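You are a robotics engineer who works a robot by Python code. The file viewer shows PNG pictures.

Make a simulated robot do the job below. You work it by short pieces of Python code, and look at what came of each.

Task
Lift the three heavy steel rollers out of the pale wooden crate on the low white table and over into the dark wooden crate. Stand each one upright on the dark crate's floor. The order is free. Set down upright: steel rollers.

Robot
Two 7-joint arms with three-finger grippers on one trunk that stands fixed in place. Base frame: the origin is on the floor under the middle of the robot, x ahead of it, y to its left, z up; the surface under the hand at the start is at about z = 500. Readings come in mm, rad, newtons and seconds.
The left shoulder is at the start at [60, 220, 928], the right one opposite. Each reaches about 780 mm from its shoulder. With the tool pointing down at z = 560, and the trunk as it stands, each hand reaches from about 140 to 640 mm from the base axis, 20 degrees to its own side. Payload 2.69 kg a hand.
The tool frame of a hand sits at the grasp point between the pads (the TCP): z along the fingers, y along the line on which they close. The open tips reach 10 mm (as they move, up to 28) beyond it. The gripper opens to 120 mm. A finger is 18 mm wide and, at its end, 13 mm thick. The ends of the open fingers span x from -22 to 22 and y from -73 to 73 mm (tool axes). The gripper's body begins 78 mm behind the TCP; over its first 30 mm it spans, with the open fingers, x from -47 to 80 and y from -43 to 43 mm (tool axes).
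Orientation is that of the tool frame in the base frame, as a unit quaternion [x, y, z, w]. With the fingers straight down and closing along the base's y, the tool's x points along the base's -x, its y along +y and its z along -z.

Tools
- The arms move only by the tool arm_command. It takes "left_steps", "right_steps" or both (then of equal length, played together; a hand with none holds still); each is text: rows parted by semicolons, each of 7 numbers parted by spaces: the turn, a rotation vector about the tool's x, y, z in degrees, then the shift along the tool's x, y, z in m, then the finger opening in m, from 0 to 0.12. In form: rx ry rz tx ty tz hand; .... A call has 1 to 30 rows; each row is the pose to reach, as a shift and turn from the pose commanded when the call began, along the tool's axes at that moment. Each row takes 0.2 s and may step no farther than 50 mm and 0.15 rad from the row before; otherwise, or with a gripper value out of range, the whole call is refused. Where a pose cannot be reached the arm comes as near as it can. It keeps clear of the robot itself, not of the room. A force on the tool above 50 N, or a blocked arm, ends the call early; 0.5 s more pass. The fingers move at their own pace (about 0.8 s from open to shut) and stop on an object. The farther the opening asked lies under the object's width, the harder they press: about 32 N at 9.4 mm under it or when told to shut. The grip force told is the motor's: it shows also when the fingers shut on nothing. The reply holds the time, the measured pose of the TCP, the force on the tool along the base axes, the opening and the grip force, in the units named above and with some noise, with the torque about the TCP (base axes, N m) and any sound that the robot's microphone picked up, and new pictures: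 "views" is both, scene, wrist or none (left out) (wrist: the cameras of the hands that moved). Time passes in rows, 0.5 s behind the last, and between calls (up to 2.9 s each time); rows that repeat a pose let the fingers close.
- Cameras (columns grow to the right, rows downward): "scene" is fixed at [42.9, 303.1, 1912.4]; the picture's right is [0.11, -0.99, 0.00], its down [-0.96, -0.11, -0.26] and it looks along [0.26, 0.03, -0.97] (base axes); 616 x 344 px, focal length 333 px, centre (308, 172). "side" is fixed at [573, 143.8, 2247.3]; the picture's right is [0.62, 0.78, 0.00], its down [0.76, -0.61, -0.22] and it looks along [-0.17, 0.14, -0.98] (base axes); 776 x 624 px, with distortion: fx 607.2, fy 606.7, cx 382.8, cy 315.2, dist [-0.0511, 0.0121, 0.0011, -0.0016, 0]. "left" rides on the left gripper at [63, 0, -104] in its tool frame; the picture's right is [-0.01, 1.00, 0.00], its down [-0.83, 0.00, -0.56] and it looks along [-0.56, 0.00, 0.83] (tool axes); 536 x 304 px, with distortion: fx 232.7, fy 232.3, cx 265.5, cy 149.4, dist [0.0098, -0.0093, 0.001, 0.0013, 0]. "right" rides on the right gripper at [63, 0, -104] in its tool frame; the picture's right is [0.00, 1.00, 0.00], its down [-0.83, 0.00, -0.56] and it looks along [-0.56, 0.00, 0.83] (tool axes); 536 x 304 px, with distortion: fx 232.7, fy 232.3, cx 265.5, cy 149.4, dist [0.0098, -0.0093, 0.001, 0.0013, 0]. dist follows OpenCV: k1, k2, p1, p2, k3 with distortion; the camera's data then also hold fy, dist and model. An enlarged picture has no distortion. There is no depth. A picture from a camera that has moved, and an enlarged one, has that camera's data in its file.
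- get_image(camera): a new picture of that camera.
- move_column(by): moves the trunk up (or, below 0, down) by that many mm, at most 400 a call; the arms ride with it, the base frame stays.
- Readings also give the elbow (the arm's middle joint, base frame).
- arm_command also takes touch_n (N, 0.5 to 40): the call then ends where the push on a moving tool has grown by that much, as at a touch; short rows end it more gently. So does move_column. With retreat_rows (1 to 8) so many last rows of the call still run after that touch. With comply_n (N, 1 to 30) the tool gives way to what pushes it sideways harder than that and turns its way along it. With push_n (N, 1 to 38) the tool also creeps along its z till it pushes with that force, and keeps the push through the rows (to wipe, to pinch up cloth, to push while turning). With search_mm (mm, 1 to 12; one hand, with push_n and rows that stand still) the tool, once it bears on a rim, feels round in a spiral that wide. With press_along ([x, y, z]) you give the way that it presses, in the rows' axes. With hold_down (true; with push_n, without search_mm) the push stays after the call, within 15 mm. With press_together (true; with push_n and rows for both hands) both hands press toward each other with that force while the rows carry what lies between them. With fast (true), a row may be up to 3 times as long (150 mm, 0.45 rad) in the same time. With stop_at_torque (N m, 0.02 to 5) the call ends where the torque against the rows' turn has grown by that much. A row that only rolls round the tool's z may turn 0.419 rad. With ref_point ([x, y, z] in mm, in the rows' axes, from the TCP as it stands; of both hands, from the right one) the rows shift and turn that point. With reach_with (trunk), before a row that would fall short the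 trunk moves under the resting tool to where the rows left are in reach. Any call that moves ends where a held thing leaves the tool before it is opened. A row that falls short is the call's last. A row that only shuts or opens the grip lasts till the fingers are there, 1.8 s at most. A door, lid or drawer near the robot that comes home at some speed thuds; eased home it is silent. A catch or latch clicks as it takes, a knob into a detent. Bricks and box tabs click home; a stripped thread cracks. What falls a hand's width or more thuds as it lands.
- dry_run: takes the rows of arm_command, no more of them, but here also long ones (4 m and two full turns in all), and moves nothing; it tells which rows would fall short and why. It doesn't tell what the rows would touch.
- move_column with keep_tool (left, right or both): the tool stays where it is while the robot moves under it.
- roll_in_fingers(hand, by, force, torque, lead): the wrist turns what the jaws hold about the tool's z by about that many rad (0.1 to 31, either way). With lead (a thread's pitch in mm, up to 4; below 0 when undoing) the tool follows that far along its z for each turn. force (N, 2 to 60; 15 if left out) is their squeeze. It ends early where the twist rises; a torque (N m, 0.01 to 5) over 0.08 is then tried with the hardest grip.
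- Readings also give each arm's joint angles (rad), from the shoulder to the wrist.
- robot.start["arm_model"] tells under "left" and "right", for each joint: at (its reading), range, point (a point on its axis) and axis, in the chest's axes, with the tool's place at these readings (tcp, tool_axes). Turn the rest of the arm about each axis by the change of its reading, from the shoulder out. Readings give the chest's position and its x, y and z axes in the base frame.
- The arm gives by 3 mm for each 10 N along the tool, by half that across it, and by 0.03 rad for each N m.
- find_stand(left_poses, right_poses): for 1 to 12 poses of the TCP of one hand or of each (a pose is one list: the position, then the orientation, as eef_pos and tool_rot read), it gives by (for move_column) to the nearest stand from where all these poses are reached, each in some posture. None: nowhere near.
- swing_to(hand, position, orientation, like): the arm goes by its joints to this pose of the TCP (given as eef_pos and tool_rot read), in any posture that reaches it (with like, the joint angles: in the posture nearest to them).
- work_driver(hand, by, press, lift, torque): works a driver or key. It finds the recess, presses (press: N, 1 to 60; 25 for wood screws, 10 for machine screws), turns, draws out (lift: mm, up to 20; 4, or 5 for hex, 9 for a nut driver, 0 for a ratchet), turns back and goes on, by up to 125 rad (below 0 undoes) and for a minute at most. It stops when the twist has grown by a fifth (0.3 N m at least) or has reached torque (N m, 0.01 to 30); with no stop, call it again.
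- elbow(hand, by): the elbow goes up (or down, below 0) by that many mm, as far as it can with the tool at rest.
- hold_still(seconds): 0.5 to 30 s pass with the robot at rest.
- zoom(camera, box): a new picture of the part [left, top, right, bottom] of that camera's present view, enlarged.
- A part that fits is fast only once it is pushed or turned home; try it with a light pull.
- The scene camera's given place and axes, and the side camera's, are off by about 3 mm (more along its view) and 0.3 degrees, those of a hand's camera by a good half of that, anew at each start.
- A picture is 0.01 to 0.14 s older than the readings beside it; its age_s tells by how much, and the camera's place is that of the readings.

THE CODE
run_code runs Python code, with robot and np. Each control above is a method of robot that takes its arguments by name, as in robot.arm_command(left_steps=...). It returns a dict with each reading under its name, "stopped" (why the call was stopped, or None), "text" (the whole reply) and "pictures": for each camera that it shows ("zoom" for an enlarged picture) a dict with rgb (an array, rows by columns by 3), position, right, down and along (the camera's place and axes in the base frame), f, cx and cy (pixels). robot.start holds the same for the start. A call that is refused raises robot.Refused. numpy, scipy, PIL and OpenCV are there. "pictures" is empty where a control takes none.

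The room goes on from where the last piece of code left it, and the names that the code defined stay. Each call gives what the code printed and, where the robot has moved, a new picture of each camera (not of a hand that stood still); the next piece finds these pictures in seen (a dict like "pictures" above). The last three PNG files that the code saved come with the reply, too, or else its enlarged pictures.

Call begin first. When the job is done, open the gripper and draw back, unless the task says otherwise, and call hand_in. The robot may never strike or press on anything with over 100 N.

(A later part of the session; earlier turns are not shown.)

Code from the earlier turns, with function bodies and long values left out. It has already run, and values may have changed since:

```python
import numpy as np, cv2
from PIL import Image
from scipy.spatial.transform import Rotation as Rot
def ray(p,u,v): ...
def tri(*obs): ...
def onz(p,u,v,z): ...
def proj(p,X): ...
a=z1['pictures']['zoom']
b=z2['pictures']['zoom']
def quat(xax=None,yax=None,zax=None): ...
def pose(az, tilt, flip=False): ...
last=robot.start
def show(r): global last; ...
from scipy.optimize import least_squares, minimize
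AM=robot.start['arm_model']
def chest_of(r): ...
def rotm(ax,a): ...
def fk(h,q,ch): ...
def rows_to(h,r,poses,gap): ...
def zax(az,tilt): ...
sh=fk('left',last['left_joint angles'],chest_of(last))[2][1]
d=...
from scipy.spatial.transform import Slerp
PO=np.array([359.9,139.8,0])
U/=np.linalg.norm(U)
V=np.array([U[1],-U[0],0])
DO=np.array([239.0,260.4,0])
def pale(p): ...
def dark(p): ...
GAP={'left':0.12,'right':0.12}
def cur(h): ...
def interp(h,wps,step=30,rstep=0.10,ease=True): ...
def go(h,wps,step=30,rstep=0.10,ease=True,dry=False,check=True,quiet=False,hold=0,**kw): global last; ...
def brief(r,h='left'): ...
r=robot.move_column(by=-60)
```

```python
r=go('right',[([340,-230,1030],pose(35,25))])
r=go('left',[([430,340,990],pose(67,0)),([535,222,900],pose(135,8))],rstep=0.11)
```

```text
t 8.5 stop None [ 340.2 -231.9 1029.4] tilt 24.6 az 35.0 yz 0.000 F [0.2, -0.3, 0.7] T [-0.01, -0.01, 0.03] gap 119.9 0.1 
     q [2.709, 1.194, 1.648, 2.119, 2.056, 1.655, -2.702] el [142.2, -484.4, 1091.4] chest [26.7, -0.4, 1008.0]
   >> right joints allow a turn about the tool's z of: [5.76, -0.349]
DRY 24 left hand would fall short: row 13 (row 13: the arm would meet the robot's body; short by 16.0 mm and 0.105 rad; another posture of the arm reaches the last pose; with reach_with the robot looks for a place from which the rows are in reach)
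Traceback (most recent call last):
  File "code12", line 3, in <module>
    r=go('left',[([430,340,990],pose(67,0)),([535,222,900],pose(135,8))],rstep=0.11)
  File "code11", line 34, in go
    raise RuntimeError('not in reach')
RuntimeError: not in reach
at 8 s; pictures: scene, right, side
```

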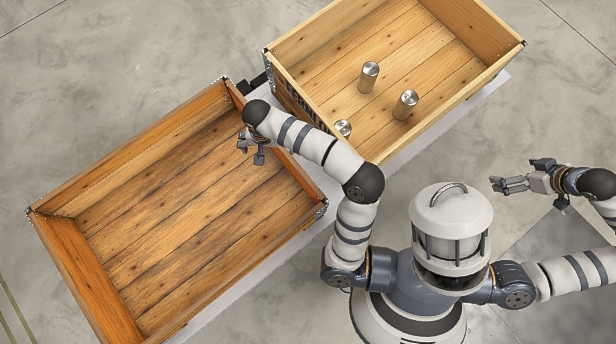

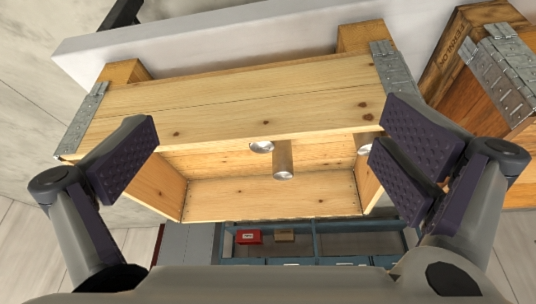

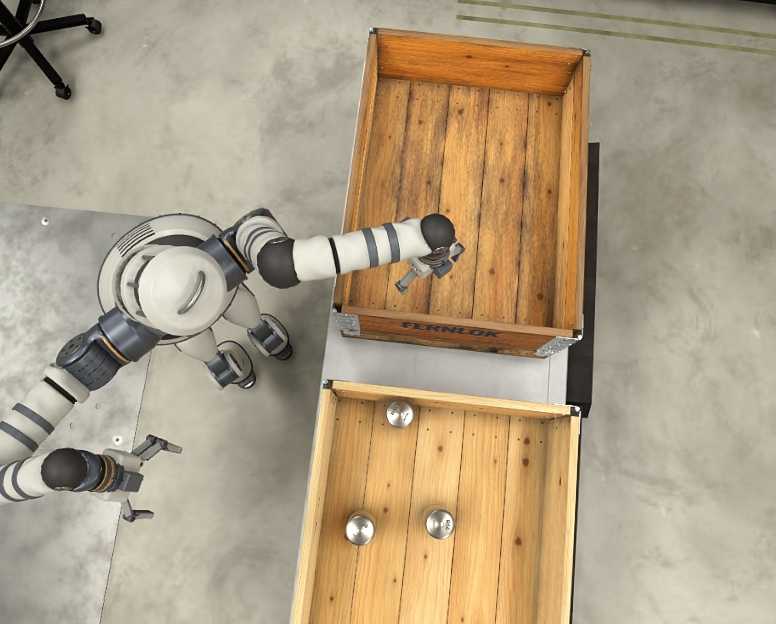

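```python
def swivel(pts,h='left'):
    s,e,w=pts[1],pts[3],pts[5];n=(w-s)/np.linalg.norm(w-s)
    up=np.array([0,0,1.])-n*n[2];up/=np.linalg.norm(up);out=np.cross(up,n)*(1 if h=='left' else -1)
    return np.degrees(np.arctan2((e-s)@out,(e-s)@up))
def ik(h,p,q,ch,sw,seed):
    Rt=Rot.from_quat(q).as_matrix();rg=np.array(AM[h]['range'])
    def f(x):
        P_,R,pts,_=fk(h,x,ch)
        return np.r_[P_-p,200*Rot.from_matrix(R@Rt.T).as_rotvec(),0.3*((swivel(pts,h)-sw+180)%360-180)]
    s=least_squares(f,np.clip(seed,rg[:,0]+1e-3,rg[:,1]-1e-3),bounds=(rg[:,0],rg[:,1]),max_nfev=80)
    P_,R,pts,_=fk(h,s.x,ch)
    return s.x,np.linalg.norm(s.fun[:6]),swivel(pts,h),pts
ch=chest_of(last)
print('now swivel',swivel(fk('left',last['left_joint angles'],ch)[2]))
for name,p,q in (('above05',[535,222,900],pose(135,8)),('g05',[527,231,760],pose(135,8)),('hi05',[527,231,1000],pose(135,8)),('D',[300,650,1000],pose(135,8)),('Dlow',[300,650,760],pose(135,8))):
    for sw in (0,30,60):
        for seed in ([2.2,0.4,0.5,1.2,0,-1.2,1.0],[2.2,0.4,0.5,1.2,2.5,1.2,-1.5],[2.2,0.4,0.5,1.2,-2.5,1.2,-1.5]):
            x,e,s,pts=ik('left',np.array(p),q,ch,sw,np.array(seed))
            if e<3: print(name,sw,x,round(e,1),round(s),pts[3])
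```

```text
now swivel -40.154592622515466
above05 0 [ 2.648 -0.03   0.024  0.936 -0.096 -1.414  2.414] 0.0 0 [ 289.84   210.512 1160.165]
above05 0 [ 2.639  0.052  0.196  0.937  2.862  1.429 -0.638] 0.3 11 [ 290.949  229.493 1158.431]
above05 0 [ 2.623 -0.195 -0.331  0.938 -2.862  1.429 -0.912] 0.6 -22 [ 290.028  172.433 1152.974]
above05 30 [ 2.59   0.188  0.502  0.936 -0.588 -1.495  2.645] 0.0 30 [ 294.792  260.769 1146.992]
above05 30 [ 2.59   0.188  0.502  0.937  2.554  1.495 -0.497] 0.0 30 [ 294.79   260.733 1147.005]
above05 30 [ 2.624 -0.192 -0.329  0.94  -2.862  1.427 -0.912] 1.4 -22 [ 289.935  173.129 1153.337]
above05 60 [ 2.429  0.351  1.019  0.936 -1.051 -1.673  2.81 ] 0.0 60 [ 304.485  297.323 1111.03 ]
above05 60 [ 2.429  0.351  1.018  0.936  2.092  1.673 -0.331] 0.0 60 [ 304.485  297.303 1111.043]
above05 60 [ 2.626 -0.19  -0.326  0.941 -2.862  1.426 -0.913] 2.2 -22 [ 289.84   173.826 1153.7  ]
g05 0 [ 2.467 -0.018  0.01   1.124 -0.112 -1.045  2.438] 0.0 0 [ 314.721  214.225 1113.55 ]
g05 0 [ 2.462  0.056  0.135  1.125  2.862  1.06  -0.611] 0.2 8 [ 315.014  232.258 1112.297]
g05 0 [ 2.445 -0.189 -0.283  1.126 -2.862  1.059 -0.92 ] 0.5 -19 [ 313.507  173.061 1106.73 ]
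g05 30 [ 2.404  0.24   0.469  1.124 -0.686 -1.158  2.735] 0.0 30 [ 315.29   276.706 1096.812]
g05 30 [ 2.404  0.24   0.469  1.124  2.456  1.157 -0.407] 0.0 30 [ 315.292  276.667 1096.828]
g05 30 [ 2.446 -0.186 -0.28   1.129 -2.862  1.057 -0.921] 1.3 -19 [ 313.444  173.834 1107.224]
g05 60 [ 2.217  0.44   0.984  1.124 -1.178 -1.389  2.914] 0.0 60 [ 314.251  322.469 1051.112]
g05 60 [ 2.217  0.44   0.984  1.124  1.964  1.389 -0.228] 0.0 60 [ 314.256  322.45  1051.126]
g05 60 [ 2.448 -0.183 -0.277  1.131 -2.862  1.054 -0.923] 2.0 -19 [ 313.378  174.61  1107.717]
hi05 0 [ 2.692 -0.016  0.014  0.649 -0.098 -1.742  2.365] 0.0 0 [ 282.63   214.888 1170.868]
hi05 0 [ 2.685  0.046  0.208  0.649  2.862  1.755 -0.709] 0.3 12 [ 283.452  227.253 1169.624]
hi05 0 [ 2.668 -0.14  -0.391  0.648 -2.862  1.755 -0.917] 0.7 -24 [ 284.389  189.785 1165.768]
hi05 30 [ 2.651  0.138  0.516  0.649 -0.56  -1.798  2.531] 0.0 30 [ 286.592  245.916 1163.208]
hi05 30 [ 2.651  0.137  0.515  0.649  2.582  1.798 -0.611] 0.0 30 [ 286.589  245.879 1163.219]
hi05 30 [ 2.668 -0.138 -0.388  0.646 -2.862  1.756 -0.917] 1.5 -24 [ 284.501  190.551 1165.744]
hi05 60 [ 2.538  0.251  1.037  0.649 -1.02  -1.92   2.657] 0.0 60 [ 296.111  268.487 1142.31 ]
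hi05 60 [ 2.538  0.251  1.036  0.649  2.123  1.92  -0.485] 0.0 60 [ 296.11   268.465 1142.32 ]
hi05 60 [ 2.667 -0.135 -0.385  0.645 -2.862  1.757 -0.916] 2.4 -24 [ 284.616  191.319 1165.711]
D 0 [ 2.967  0.586 -0.94   0.763  0.031 -1.563  1.31 ] 1.1 -10 [ 184.307  399.982 1183.845]
D 0 [ 2.878  0.531 -1.14   0.782 -2.862  1.566 -1.937] 0.7 -26 [ 201.282  389.391 1180.247]
D 30 [ 2.881  0.532 -1.139  0.783 -2.862  1.565 -1.937] 1.6 -25 [ 200.629  389.688 1180.532]
D 60 [ 2.884  0.533 -1.138  0.784 -2.862  1.564 -1.938] 2.4 -25 [ 199.973  389.983 1180.818]
Dlow 0 [ 2.782  0.795 -0.643  1.204 -0.178 -0.88   1.493] 0.0 0 [ 193.812  439.536 1123.373]
Dlow 0 [ 2.818  0.829 -0.603  1.204  2.862  0.89  -1.59 ] 0.1 5 [ 185.098  445.395 1122.992]
Dlow 0 [ 2.613  0.653 -0.826  1.206 -2.862  0.888 -1.918] 0.6 -20 [ 231.769  413.33  1115.41 ]
Dlow 30 [ 2.967  0.999 -0.423  1.197 -0.7   -0.994  1.777] 0.6 25 [ 147.31   470.886 1110.101]
Dlow 30 [ 2.967  0.999 -0.423  1.198  2.441  0.993 -1.365] 0.6 25 [ 147.306  470.889 1110.098]
Dlow 30 [ 2.617  0.655 -0.826  1.208 -2.862  0.886 -1.92 ] 1.4 -20 [ 230.964  413.77  1115.97 ]
Dlow 60 [ 2.967  1.484  0.376  1.177  1.59   1.481 -1.134] 2.7 78 [  86.563  508.958 1015.618]
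Dlow 60 [ 2.622  0.657 -0.826  1.211 -2.862  0.883 -1.923] 2.2 -20 [ 230.153  414.211 1116.529]
at 8 s; pictures: none, as the robot has not moved
```

```python
x,e,s,pts=ik('left',np.array([500,260,980]),pose(135,8),ch,15,np.array([2.59,0.188,0.5,0.94,-0.59,-1.5,2.65]));print(x,e)
r=robot.swing_to(hand='left',position=[500,260,980],orientation=list(map(float,pose(135,8))),like=list(map(float,x)));last=r;brief(r)
r=go('left',[([533,225,885],pose(135,8))])
```

```text
[ 2.845  0.147  0.202  1.02  -0.332 -1.557  2.456] 2.6289989593482387e-13
t 12.2 stop None [500.3 261.2 980. ] tilt 8.1 az 134.2 yz -0.002 F [-0.7, -0.6, -0.1] T [0.0, 0.04, 0.01] gap 120.1 0.1 
     q [2.84, 0.126, 0.164, 1.016, -0.297, -1.548, 2.436] el [253.0, 251.5, 1206.2] chest [25.0, -0.2, 1010.7]
t 13.9 stop None [532.8 224.6 883.7] tilt 7.9 az 135.4 yz 0.001 F [0.0, 0.4, 0.6] T [0.01, 0.01, 0.0] gap 120.1 0.0 
     q [2.632, 0.049, 0.168, 0.99, -0.255, -1.367, 2.494] el [292.3, 230.0, 1161.0] chest [25.0, -0.2, 1010.7]
   >> left joints allow a turn about the tool's z of: [5.76, -0.873]
at 14 s; pictures: scene, left, side
```

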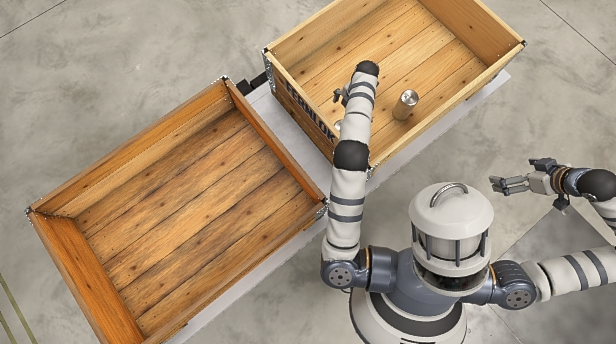

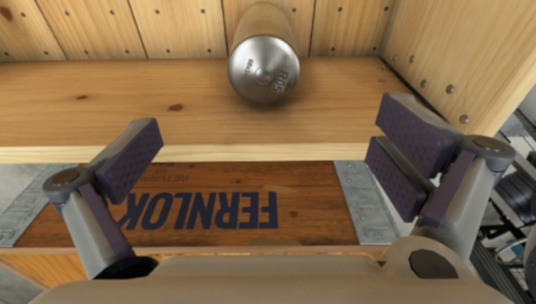

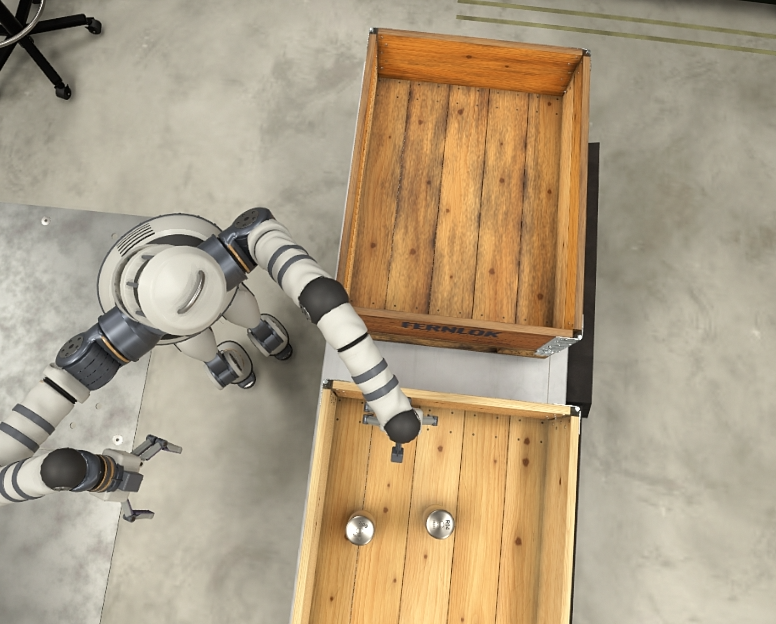

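```python
L1=robot.zoom(camera='left',box=[170,0,360,170])['pictures']['zoom']
from PIL import ImageDraw
def overlay(p,cs,name,scale=2,box=None):
    im=Image.fromarray(p['rgb']).resize((p['rgb'].shape[1]*scale,p['rgb'].shape[0]*scale),Image.LANCZOS);d=ImageDraw.Draw(im)
    for c in cs:
        for X in c:
            u,v=(proj(p,X)+0.5)*scale-0.5;d.ellipse([u-1,v-1,u+1,v+1],fill=(0,255,0))
    if box: im=im.crop([x*scale for x in box])
    im.save(name)
def circ(c,z,r=34,n=36): return [[c[0]+r*np.cos(t),c[1]+r*np.sin(t),z] for t in np.linspace(0,2*np.pi,n,endpoint=False)]+[[c[0],c[1],z]]
def line(p,q,n=30): return list(np.linspace(p,q,n))
Z=np.array([0,0,1.])
overlay(L1,[circ([527,231],780),circ([527,231],632),line(PO+15*V+832*Z+50*U,PO+15*V+832*Z+350*U),line(PO+15*V+632*Z+50*U,PO+15*V+632*Z+350*U)],'o1.png')
```

```text
at 14 s; pictures: o1.png
```

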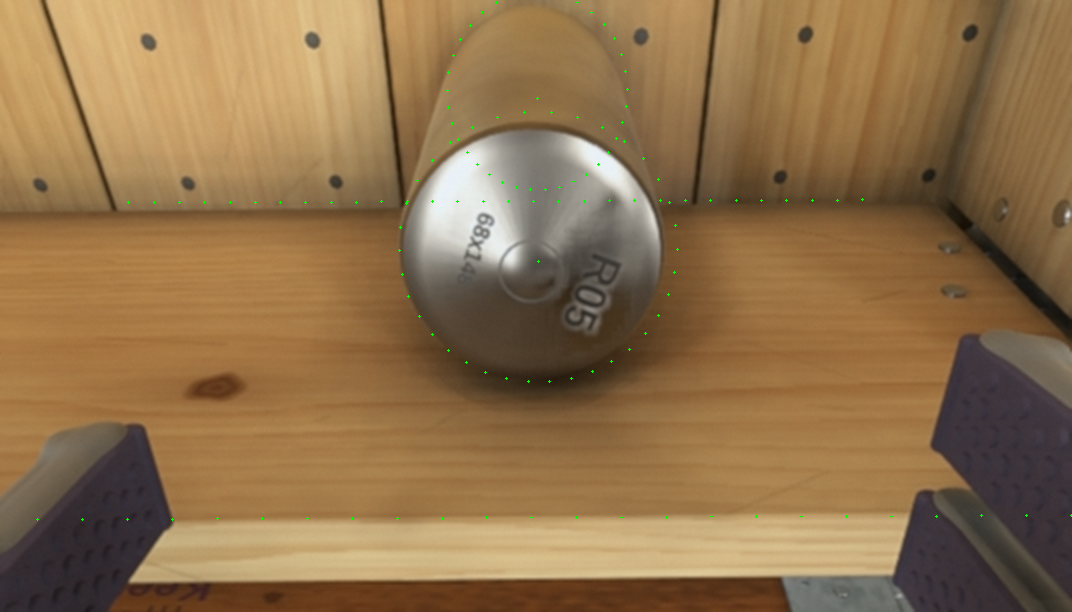

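```python
c5,res=tri((a,387,136),(b,207,258),(L1,264.8,135.3));print(c5,res,onz(L1,264.8,135.3,778),pale(onz(L1,264.8,135.3,778)))
c5=onz(L1,264.8,135.3,778)
g=c5+V*2.0;g[2]=758
r=go('left',[(g+[0,0,70]+V*3,pose(135,9))],step=20)
r=go('left',[(g+[0,0,30]+V*1,pose(135,9))],step=10,touch_n=6,views='wrist')
```

```text
[526.912 231.755 781.506] [1.4, 3.1, 1.9] [526.193 234.778 778.   ] [184.817  50.166]
t 15.2 stop None [529.1 230.8 827.7] tilt 9.0 az 134.2 yz -0.002 F [-0.2, 0.1, 0.4] T [-0.03, -0.02, 0.03] gap 120.1 0.0 
     q [2.559, 0.061, 0.168, 1.061, -0.295, -1.239, 2.525] el [303.6, 234.8, 1142.5] chest [25.1, -0.1, 1010.4]
   >> left joints allow a turn about the tool's z of: [5.934, -0.873]
t 17.4 stop None [528.4 232.2 789.2] tilt 9.0 az 134.2 yz -0.002 F [0.5, 0.4, 0.3] T [-0.01, -0.01, -0.02] gap 120.1 0.1 
     q [2.498, 0.058, 0.15, 1.089, -0.293, -1.148, 2.531] el [309.9, 233.3, 1125.2] chest [25.1, -0.2, 1010.4]
   >> left joints allow a turn about the tool's z of: [5.934, -0.873]
at 17 s; pictures: scene, left, side
```

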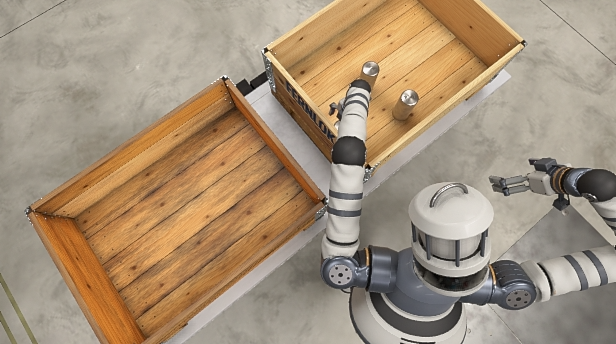

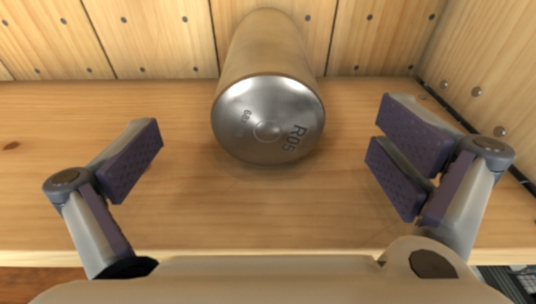

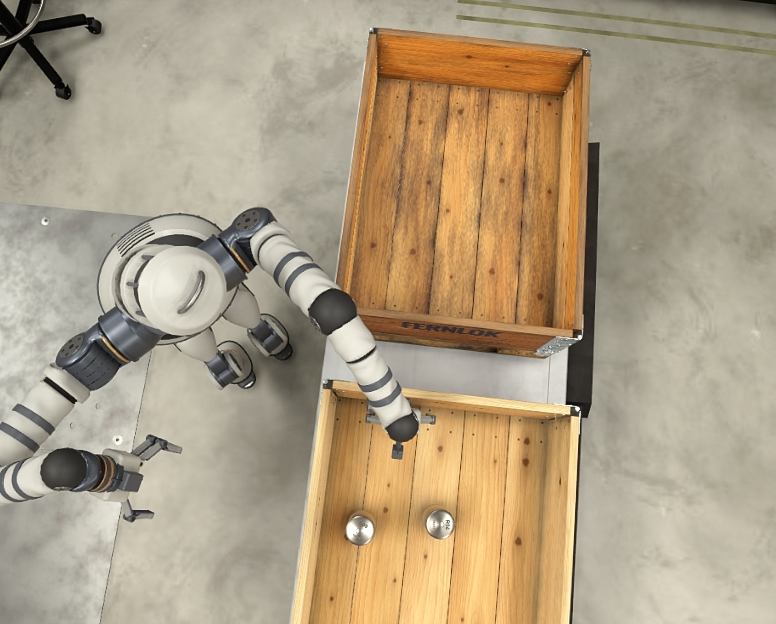

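```python
L2=robot.zoom(camera='left',box=[170,0,360,180])['pictures']['zoom']
print(onz(seen['left'],267.5,131,778),tri((seen['left'],267.5,131),(L1,264.8,135.3),(a,387,136),(b,207,258)))
overlay(L2,[circ(c5,778,32.5),circ(c5,632,32.5),line(PO+15*V+832*Z+50*U,PO+15*V+832*Z+350*U),line(PO+15*V+632*Z+50*U,PO+15*V+632*Z+350*U)],'o1.png')
```

```text
[526.249 234.757 778.   ] (array([527.215, 232.079, 781.213]), [1.2, 1.6, 0.9, 3.5])
at 17 s; pictures: o1.png
```

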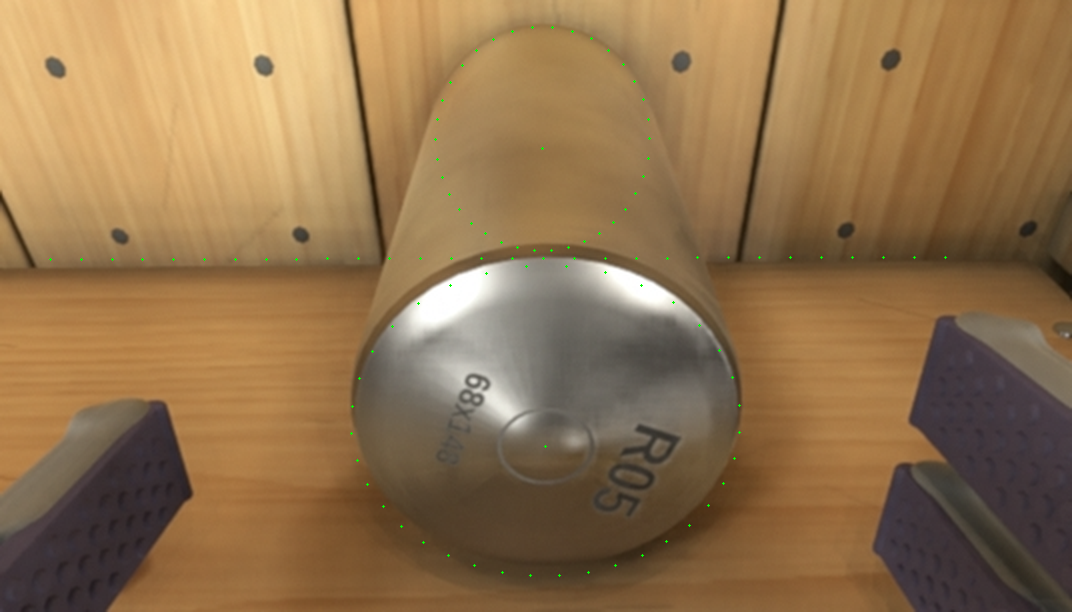

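```python
def grip(h,gap,n=1,**kw):
    global last
    GAP[h]=gap
    r=robot.arm_command(**{h+'_steps':'; '.join(['0 0 0 0 0 0 %.4f'%gap]*n)},**kw);last=r;brief(r,h);return r
def shift(h,d,n=3,hold=0,**kw):
    p,q=cur(h);global last
    poses=[(p+np.array(d,float)*(i+1)/n,q) for i in range(n)];poses+=[poses[-1]]*hold
    r=robot.arm_command(**{h+'_steps':rows_to(h,last,poses,GAP[h])},**kw);last=r;brief(r,h);return r
g=c5+V*0.5;g[2]=757
r=go('left',[(g,pose(135,9))],step=8,touch_n=5)
if not r['stopped']:
    r=grip('left',0.085,2)
```

```text
t 19.6 stop None [526.4 234.9 757.1] tilt 9.0 az 135.9 yz 0.002 F [0.0, -0.1, 1.0] T [0.0, 0.02, 0.01] gap 120.1 0.1 
     q [2.436, 0.059, 0.138, 1.094, -0.29, -1.084, 2.529] el [314.1, 234.4, 1106.2] chest [25.0, -0.3, 1010.4]
   >> left joints allow a turn about the tool's z of: [5.934, -0.873]
t 20.5 stop None [526.4 234.9 757. ] tilt 9.0 az 135.9 yz 0.002 F [0.4, -0.1, -0.1] T [0.0, 0.02, -0.02] gap 85.1 0.1 
     q [2.438, 0.058, 0.138, 1.096, -0.29, -1.082, 2.529] el [317.4, 234.7, 1111.3] chest [25.1, -0.2, 1010.4]
   >> left joints allow a turn about the tool's z of: [5.934, -0.873]
at 21 s; pictures: scene, left, side
```

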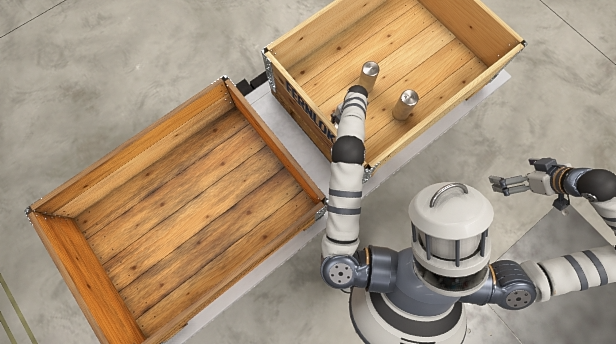

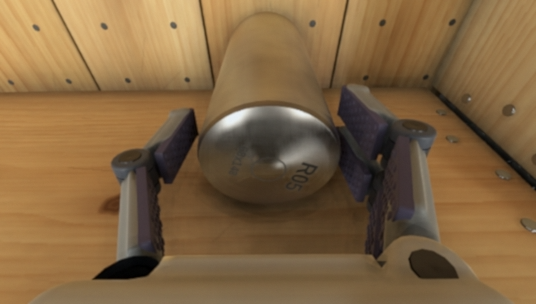

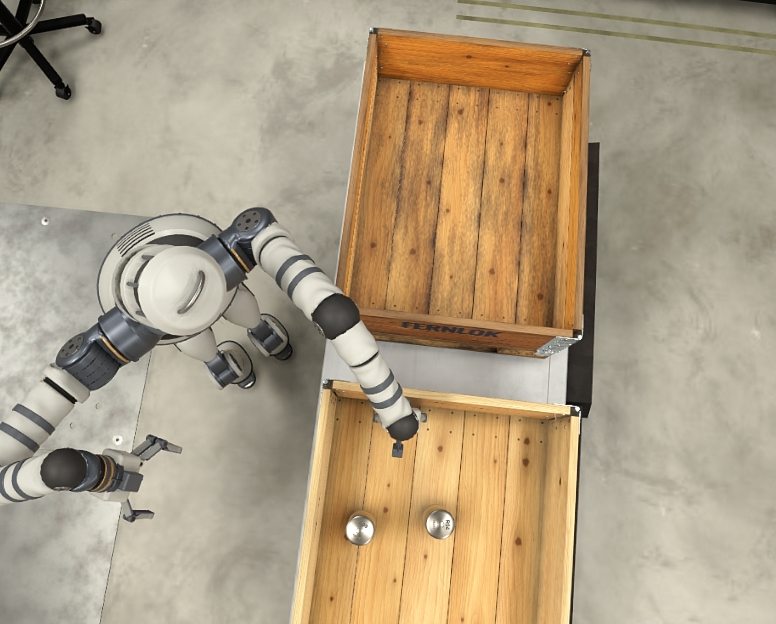

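```python
r=grip('left',0.066,2)
r=grip('left',0.0,3)
for i in range(5):
    r=shift('left',[0,0,3],n=2,hold=3)
    if r['left_contact_force'][2]<-24 or r['stopped']: break
```

```text
t 21.9 stop None [525.4 233.6 758.4] tilt 9.0 az 135.9 yz 0.002 F [-2.3, -2.4, 0.5] T [-0.03, -0.02, -0.02] gap 67.7 6.0 
     q [2.438, 0.058, 0.138, 1.098, -0.29, -1.082, 2.531] el [317.4, 234.7, 1111.3] chest [24.9, -0.4, 1010.4]
   >> left joints allow a turn about the tool's z of: [5.934, -0.873]
t 23.1 stop None [525.4 233.6 758.4] tilt 9.0 az 136.5 yz 0.004 F [-3.3, -2.5, 0.1] T [0.01, -0.04, 0.0] gap 67.7 31.0 
     q [2.438, 0.058, 0.138, 1.096, -0.288, -1.084, 2.529] el [317.4, 234.7, 1111.3] chest [24.9, -0.4, 1010.4]
   >> left joints allow a turn about the tool's z of: [5.934, -0.873]
t 24.2 stop None [525.4 233.5 758.4] tilt 9.1 az 136.8 yz 0.005 F [-4.9, -3.0, -3.7] T [0.06, -0.04, 0.0] gap 67.7 30.7 
     q [2.438, 0.056, 0.138, 1.094, -0.288, -1.086, 2.529] el [314.0, 232.5, 1107.3] chest [25.0, -0.4, 1010.4]
   >> left joints allow a turn about the tool's z of: [5.934, -0.873]
t 25.3 stop None [525.4 233.5 758.4] tilt 9.2 az 136.3 yz 0.004 F [-3.8, -2.3, -11.9] T [0.19, -0.1, -0.1] gap 67.7 30.5 
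     q [2.44, 0.056, 0.136, 1.098, -0.288, -1.086, 2.531] el [315.2, 229.5, 1109.5] chest [26.5, -0.1, 1008.8]
   >> left joints allow a turn about the tool's z of: [5.934, -0.873]
t 26.4 stop None [525.4 233.8 758.5] tilt 9.0 az 136.5 yz 0.004 F [1.5, -4.6, -23.7] T [0.03, -0.11, 0.0] gap 67.7 30.7 
     q [2.447, 0.058, 0.136, 1.108, -0.286, -1.079, 2.529] el [315.8, 233.9, 1110.0] chest [27.1, 0.0, 1009.8]
   >> left joints allow a turn about the tool's z of: [5.934, -0.873]
t 27.5 stop None [525.4 233.7 758.6] tilt 9.1 az 138.4 yz 0.009 F [2.6, -2.5, -29.7] T [-0.01, -0.1, -0.04] gap 67.7 30.9 
     q [2.447, 0.056, 0.136, 1.108, -0.284, -1.082, 2.529] el [315.8, 233.9, 1110.0] chest [27.5, 0.3, 1009.8]
   >> left joints allow a turn about the tool's z of: [5.934, -0.873]
at 28 s; pictures: scene, left, side
```

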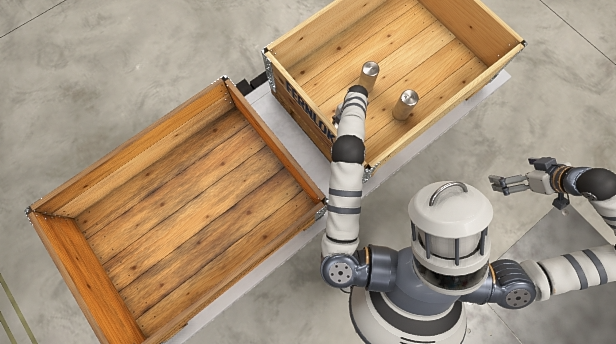

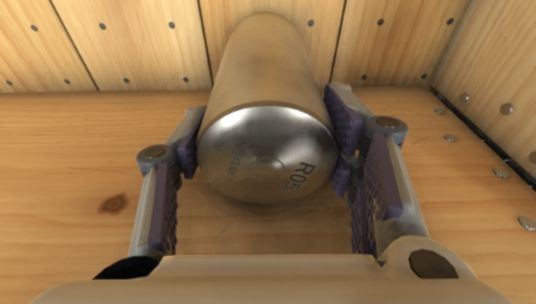

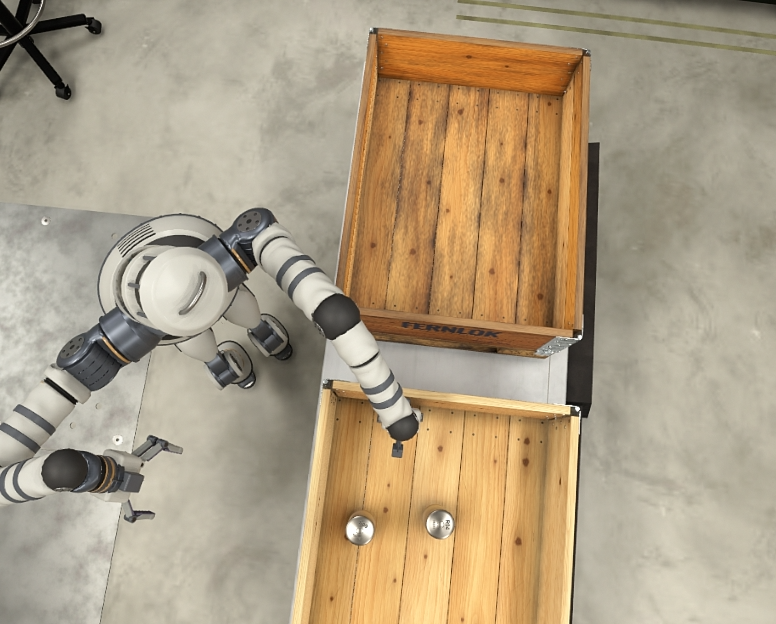

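```python
r=shift('left',[0,0,-10],n=4,hold=3)
```

```text
t 29.0 stop None [525.4 233.6 758.6] tilt 9.2 az 137.0 yz 0.006 F [-3.6, -1.2, -4.6] T [0.14, -0.14, -0.05] gap 67.7 30.9 
     q [2.436, 0.056, 0.134, 1.091, -0.283, -1.091, 2.524] el [317.3, 231.7, 1108.0] chest [26.0, -0.9, 1009.9]
   >> left joints allow a turn about the tool's z of: [5.934, -0.873]
at 29 s; pictures: scene, side
```

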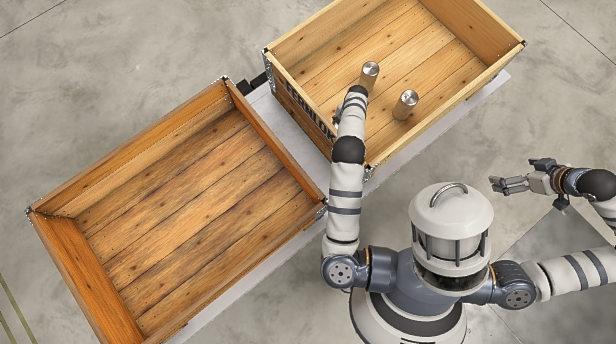

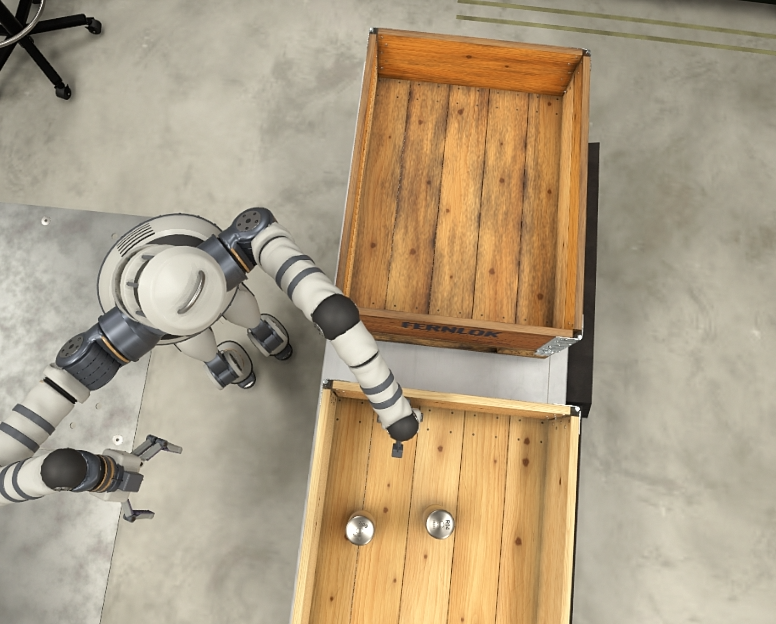

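```python
ch=chest_of(last);rg=np.array(AM['right']['range'])
best=None
rng=np.random.default_rng(0)
for i in range(12):
    x0=rng.uniform(rg[:,0],rg[:,1])
    s=minimize(lambda x:-fk('right',x,ch)[2][5][1],x0,bounds=rg)
    if best is None or s.fun<best.fun: best=s
print('max wrist y',-best.fun,best.x,fk('right',best.x,ch)[2][[3,5]])
for (u,w) in ((55,55),(75,75),(100,55),(55,100)):
    p=DO+u*U-w*V+770*Z
    for tilt in (20,35,50,65):
        out=[]
        for az in (60,90,120):
            out.append(robot.find_stand(right_poses=[list(map(float,[*p,*pose(az,tilt,True)]))])['by'])
        print(u,w,p,tilt,out)
p=DO+65*U-65*V+770*Z
for tilt in (30,45,60,75):
    d=robot.dry_run(right_steps=rows_to('right',last,[([380,0,1050],pose(60,tilt)),([300,250,1000],pose(90,tilt)),(p,pose(90,tilt))],0.12));print(tilt,d['text'])
```

```text
max wrist y 189.032732952454 [ 1.238 -0.401  1.571  1.274  2.499 -0.541 -2.369] [[235.632 -81.31  830.355]
 [235.619 189.033 830.338]]
55 55 [239.11  338.182 770.   ] 20 [None, None, None]
55 55 [239.11  338.182 770.   ] 35 [None, None, None]
55 55 [239.11  338.182 770.   ] 50 [None, 0.0, None]
55 55 [239.11  338.182 770.   ] 65 [0.0, 0.0, -100.0]
75 75 [239.15  366.466 770.   ] 20 [None, None, None]
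75 75 [239.15  366.466 770.   ] 35 [None, None, None]
75 75 [239.15  366.466 770.   ] 50 [None, None, None]
75 75 [239.15  366.466 770.   ] 65 [None, 0.0, None]
100 55 [270.975 369.956 770.   ] 20 [None, None, None]
100 55 [270.975 369.956 770.   ] 35 [None, None, None]
100 55 [270.975 369.956 770.   ] 50 [None, None, None]
100 55 [270.975 369.956 770.   ] 65 [None, -100.0, None]
55 100 [207.335 370.046 770.   ] 20 [None, None, None]
55 100 [207.335 370.046 770.   ] 35 [None, None, None]
55 100 [207.335 370.046 770.   ] 50 [None, None, None]
55 100 [207.335 370.046 770.   ] 65 [None, 0.0, None]
30 right hand would fall short: row 2, 3 (row 2: the arm would meet the other arm; short by 73.0 mm and 0.14 rad; no clear posture reaches the last pose from here; it does with the tool turned by [0.367, 0.314, 0.192] rad about the base axes; with reach_with the robot looks for a place from which the rows are in reach)
45 right hand would fall short: row 2, 3 (row 2: the arm would meet the other arm; short by 59.0 mm and 0.122 rad; no clear posture reaches the last pose from here; it does with the tool turned by [0.192, 0.122, 0.14] rad about the base axes; with reach_with the robot looks for a place from which the rows are in reach)
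60 right hand would fall short: row 2, 3 (row 2: the arm would meet the other arm; short by 44.0 mm and 0.087 rad; another posture of the arm reaches the last pose; with reach_with the robot looks for a place from which the rows are in reach)
75 right hand would fall short: row 2 (row 2: the arm would meet the other arm; short by 27.0 mm and 0.052 rad; another posture of the arm reaches the last pose; with reach_with the robot looks for a place from which the rows are in reach)
at 29 s; pictures: scene, side
```

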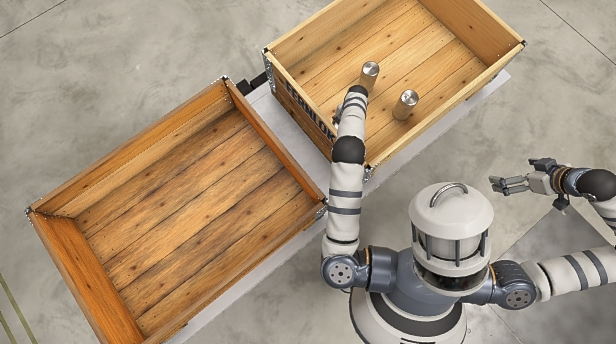

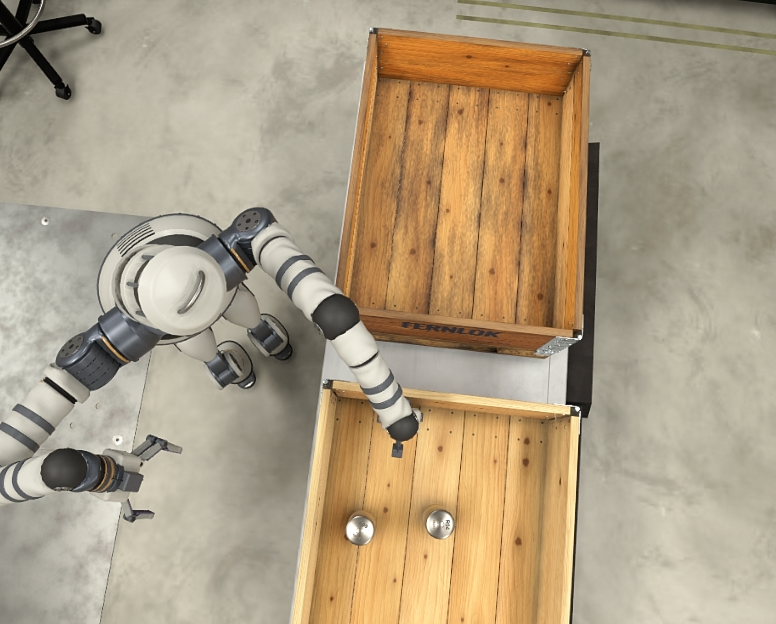

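```python
before=robot.zoom(camera='left',box=[170,40,370,220])['pictures']['zoom']
z0=cur('left')[0][2]
r=shift('left',[0,0,9],n=4,hold=3)
for i in range(7):
    r=shift('left',np.array([0,0,2.5])+0.3*V,n=2,hold=3)
    if r['stopped'] or r['left_contact_force'][2]<-46 or cur('left')[0][2]>z0+4: break
after=robot.zoom(camera='left',box=[170,40,370,220])['pictures']['zoom']
```

```text
t 30.5 stop None [525.5 233.7 758.6] tilt 9.1 az 137.7 yz 0.008 F [-1.2, -2.2, -27.2] T [0.09, -0.09, -0.03] gap 67.7 30.9 
     q [2.443, 0.054, 0.133, 1.101, -0.281, -1.086, 2.525] el [316.7, 230.0, 1106.9] chest [27.4, 0.4, 1009.8]
   >> left joints allow a turn about the tool's z of: [5.934, -0.873]
t 31.6 stop None [527.2 234.5 761.8] tilt 9.3 az 137.2 yz 0.007 F [-3.1, -0.1, -30.0] T [0.04, 0.04, -0.03] gap 67.7 30.6 
     q [2.449, 0.052, 0.133, 1.098, -0.279, -1.096, 2.525] el [315.9, 229.8, 1109.9] chest [27.4, 0.5, 1009.9]
   >> left joints allow a turn about the tool's z of: [5.934, -0.873]
t 32.7 stop None [528.  235.9 762.2] tilt 9.2 az 137.9 yz 0.008 F [-1.8, -2.1, -30.8] T [0.03, 0.03, 0.01] gap 67.7 30.7 
     q [2.436, 0.073, 0.164, 1.091, -0.319, -1.103, 2.543] el [312.7, 237.0, 1110.4] chest [28.1, 0.5, 1011.6]
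   >> left joints allow a turn about the tool's z of: [5.934, -0.873]
t 33.8 stop None [527.5 233.3 764.3] tilt 9.3 az 138.9 yz 0.011 F [-3.4, -0.1, -31.5] T [0.07, 0.05, -0.02] gap 67.7 30.9 
     q [2.438, 0.068, 0.164, 1.086, -0.318, -1.11, 2.545] el [314.3, 234.5, 1110.5] chest [28.0, 0.6, 1011.6]
   >> left joints allow a turn about the tool's z of: [5.934, -0.873]
at 34 s; pictures: scene, left, side, 230_zoom.png, 235_zoom.png
```

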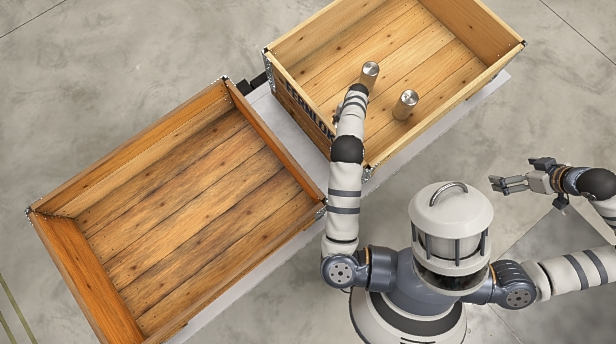

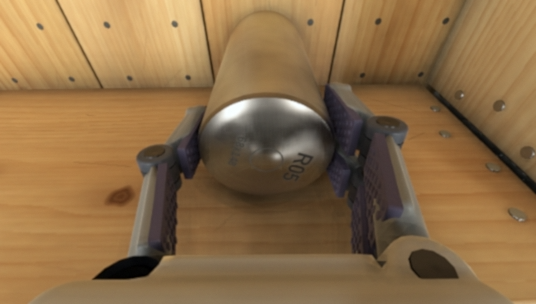

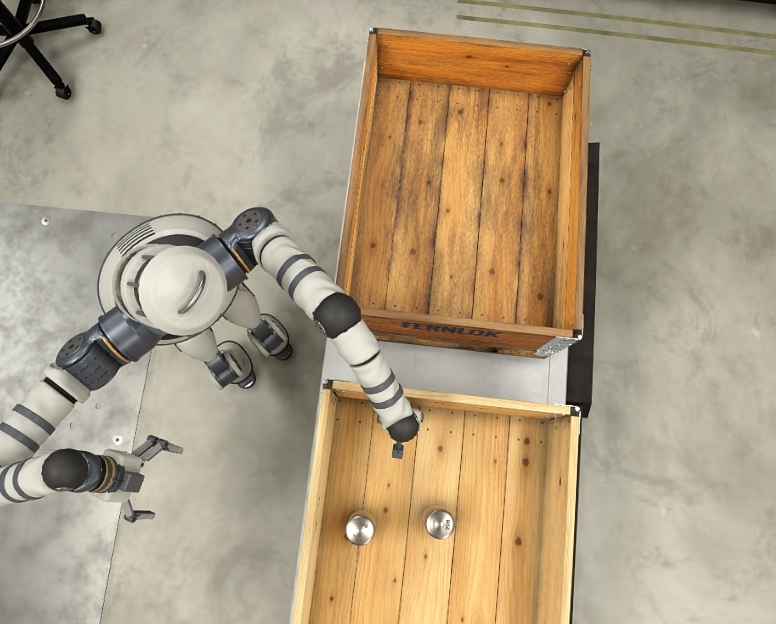

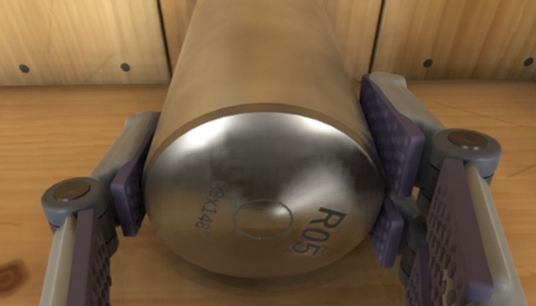

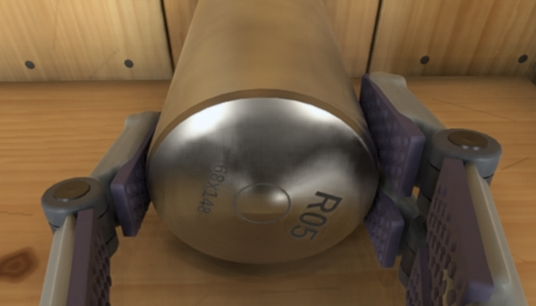

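```python
r=shift('left',[0,0,-11],n=4,hold=3)
g1=robot.zoom(camera='side',box=[60,420,200,535])['pictures']['zoom']
g2=robot.zoom(camera='scene',box=[480,145,610,220])['pictures']['zoom']
g3=robot.get_image(camera='right')
Image.fromarray(g1['rgb']).save('g1.png');Image.fromarray(g2['rgb']).resize((1232,688)).save('g2.png')
Image.fromarray(g3['pictures']['right']['rgb']).resize((1072,608)).save('g3.png')
```

```text
t 35.3 stop None [525.6 233.7 765.2] tilt 9.2 az 137.1 yz 0.006 F [-8.3, 0.4, -6.6] T [0.09, 0.09, 0.0] gap 67.7 30.8 
     q [2.435, 0.066, 0.161, 1.086, -0.316, -1.105, 2.546] el [317.7, 236.1, 1113.9] chest [24.4, 0.6, 1012.2]
   >> left joints allow a turn about the tool's z of: [5.934, -0.873]
at 35 s; pictures: scene, side, g1.png, g2.png, g3.png
```

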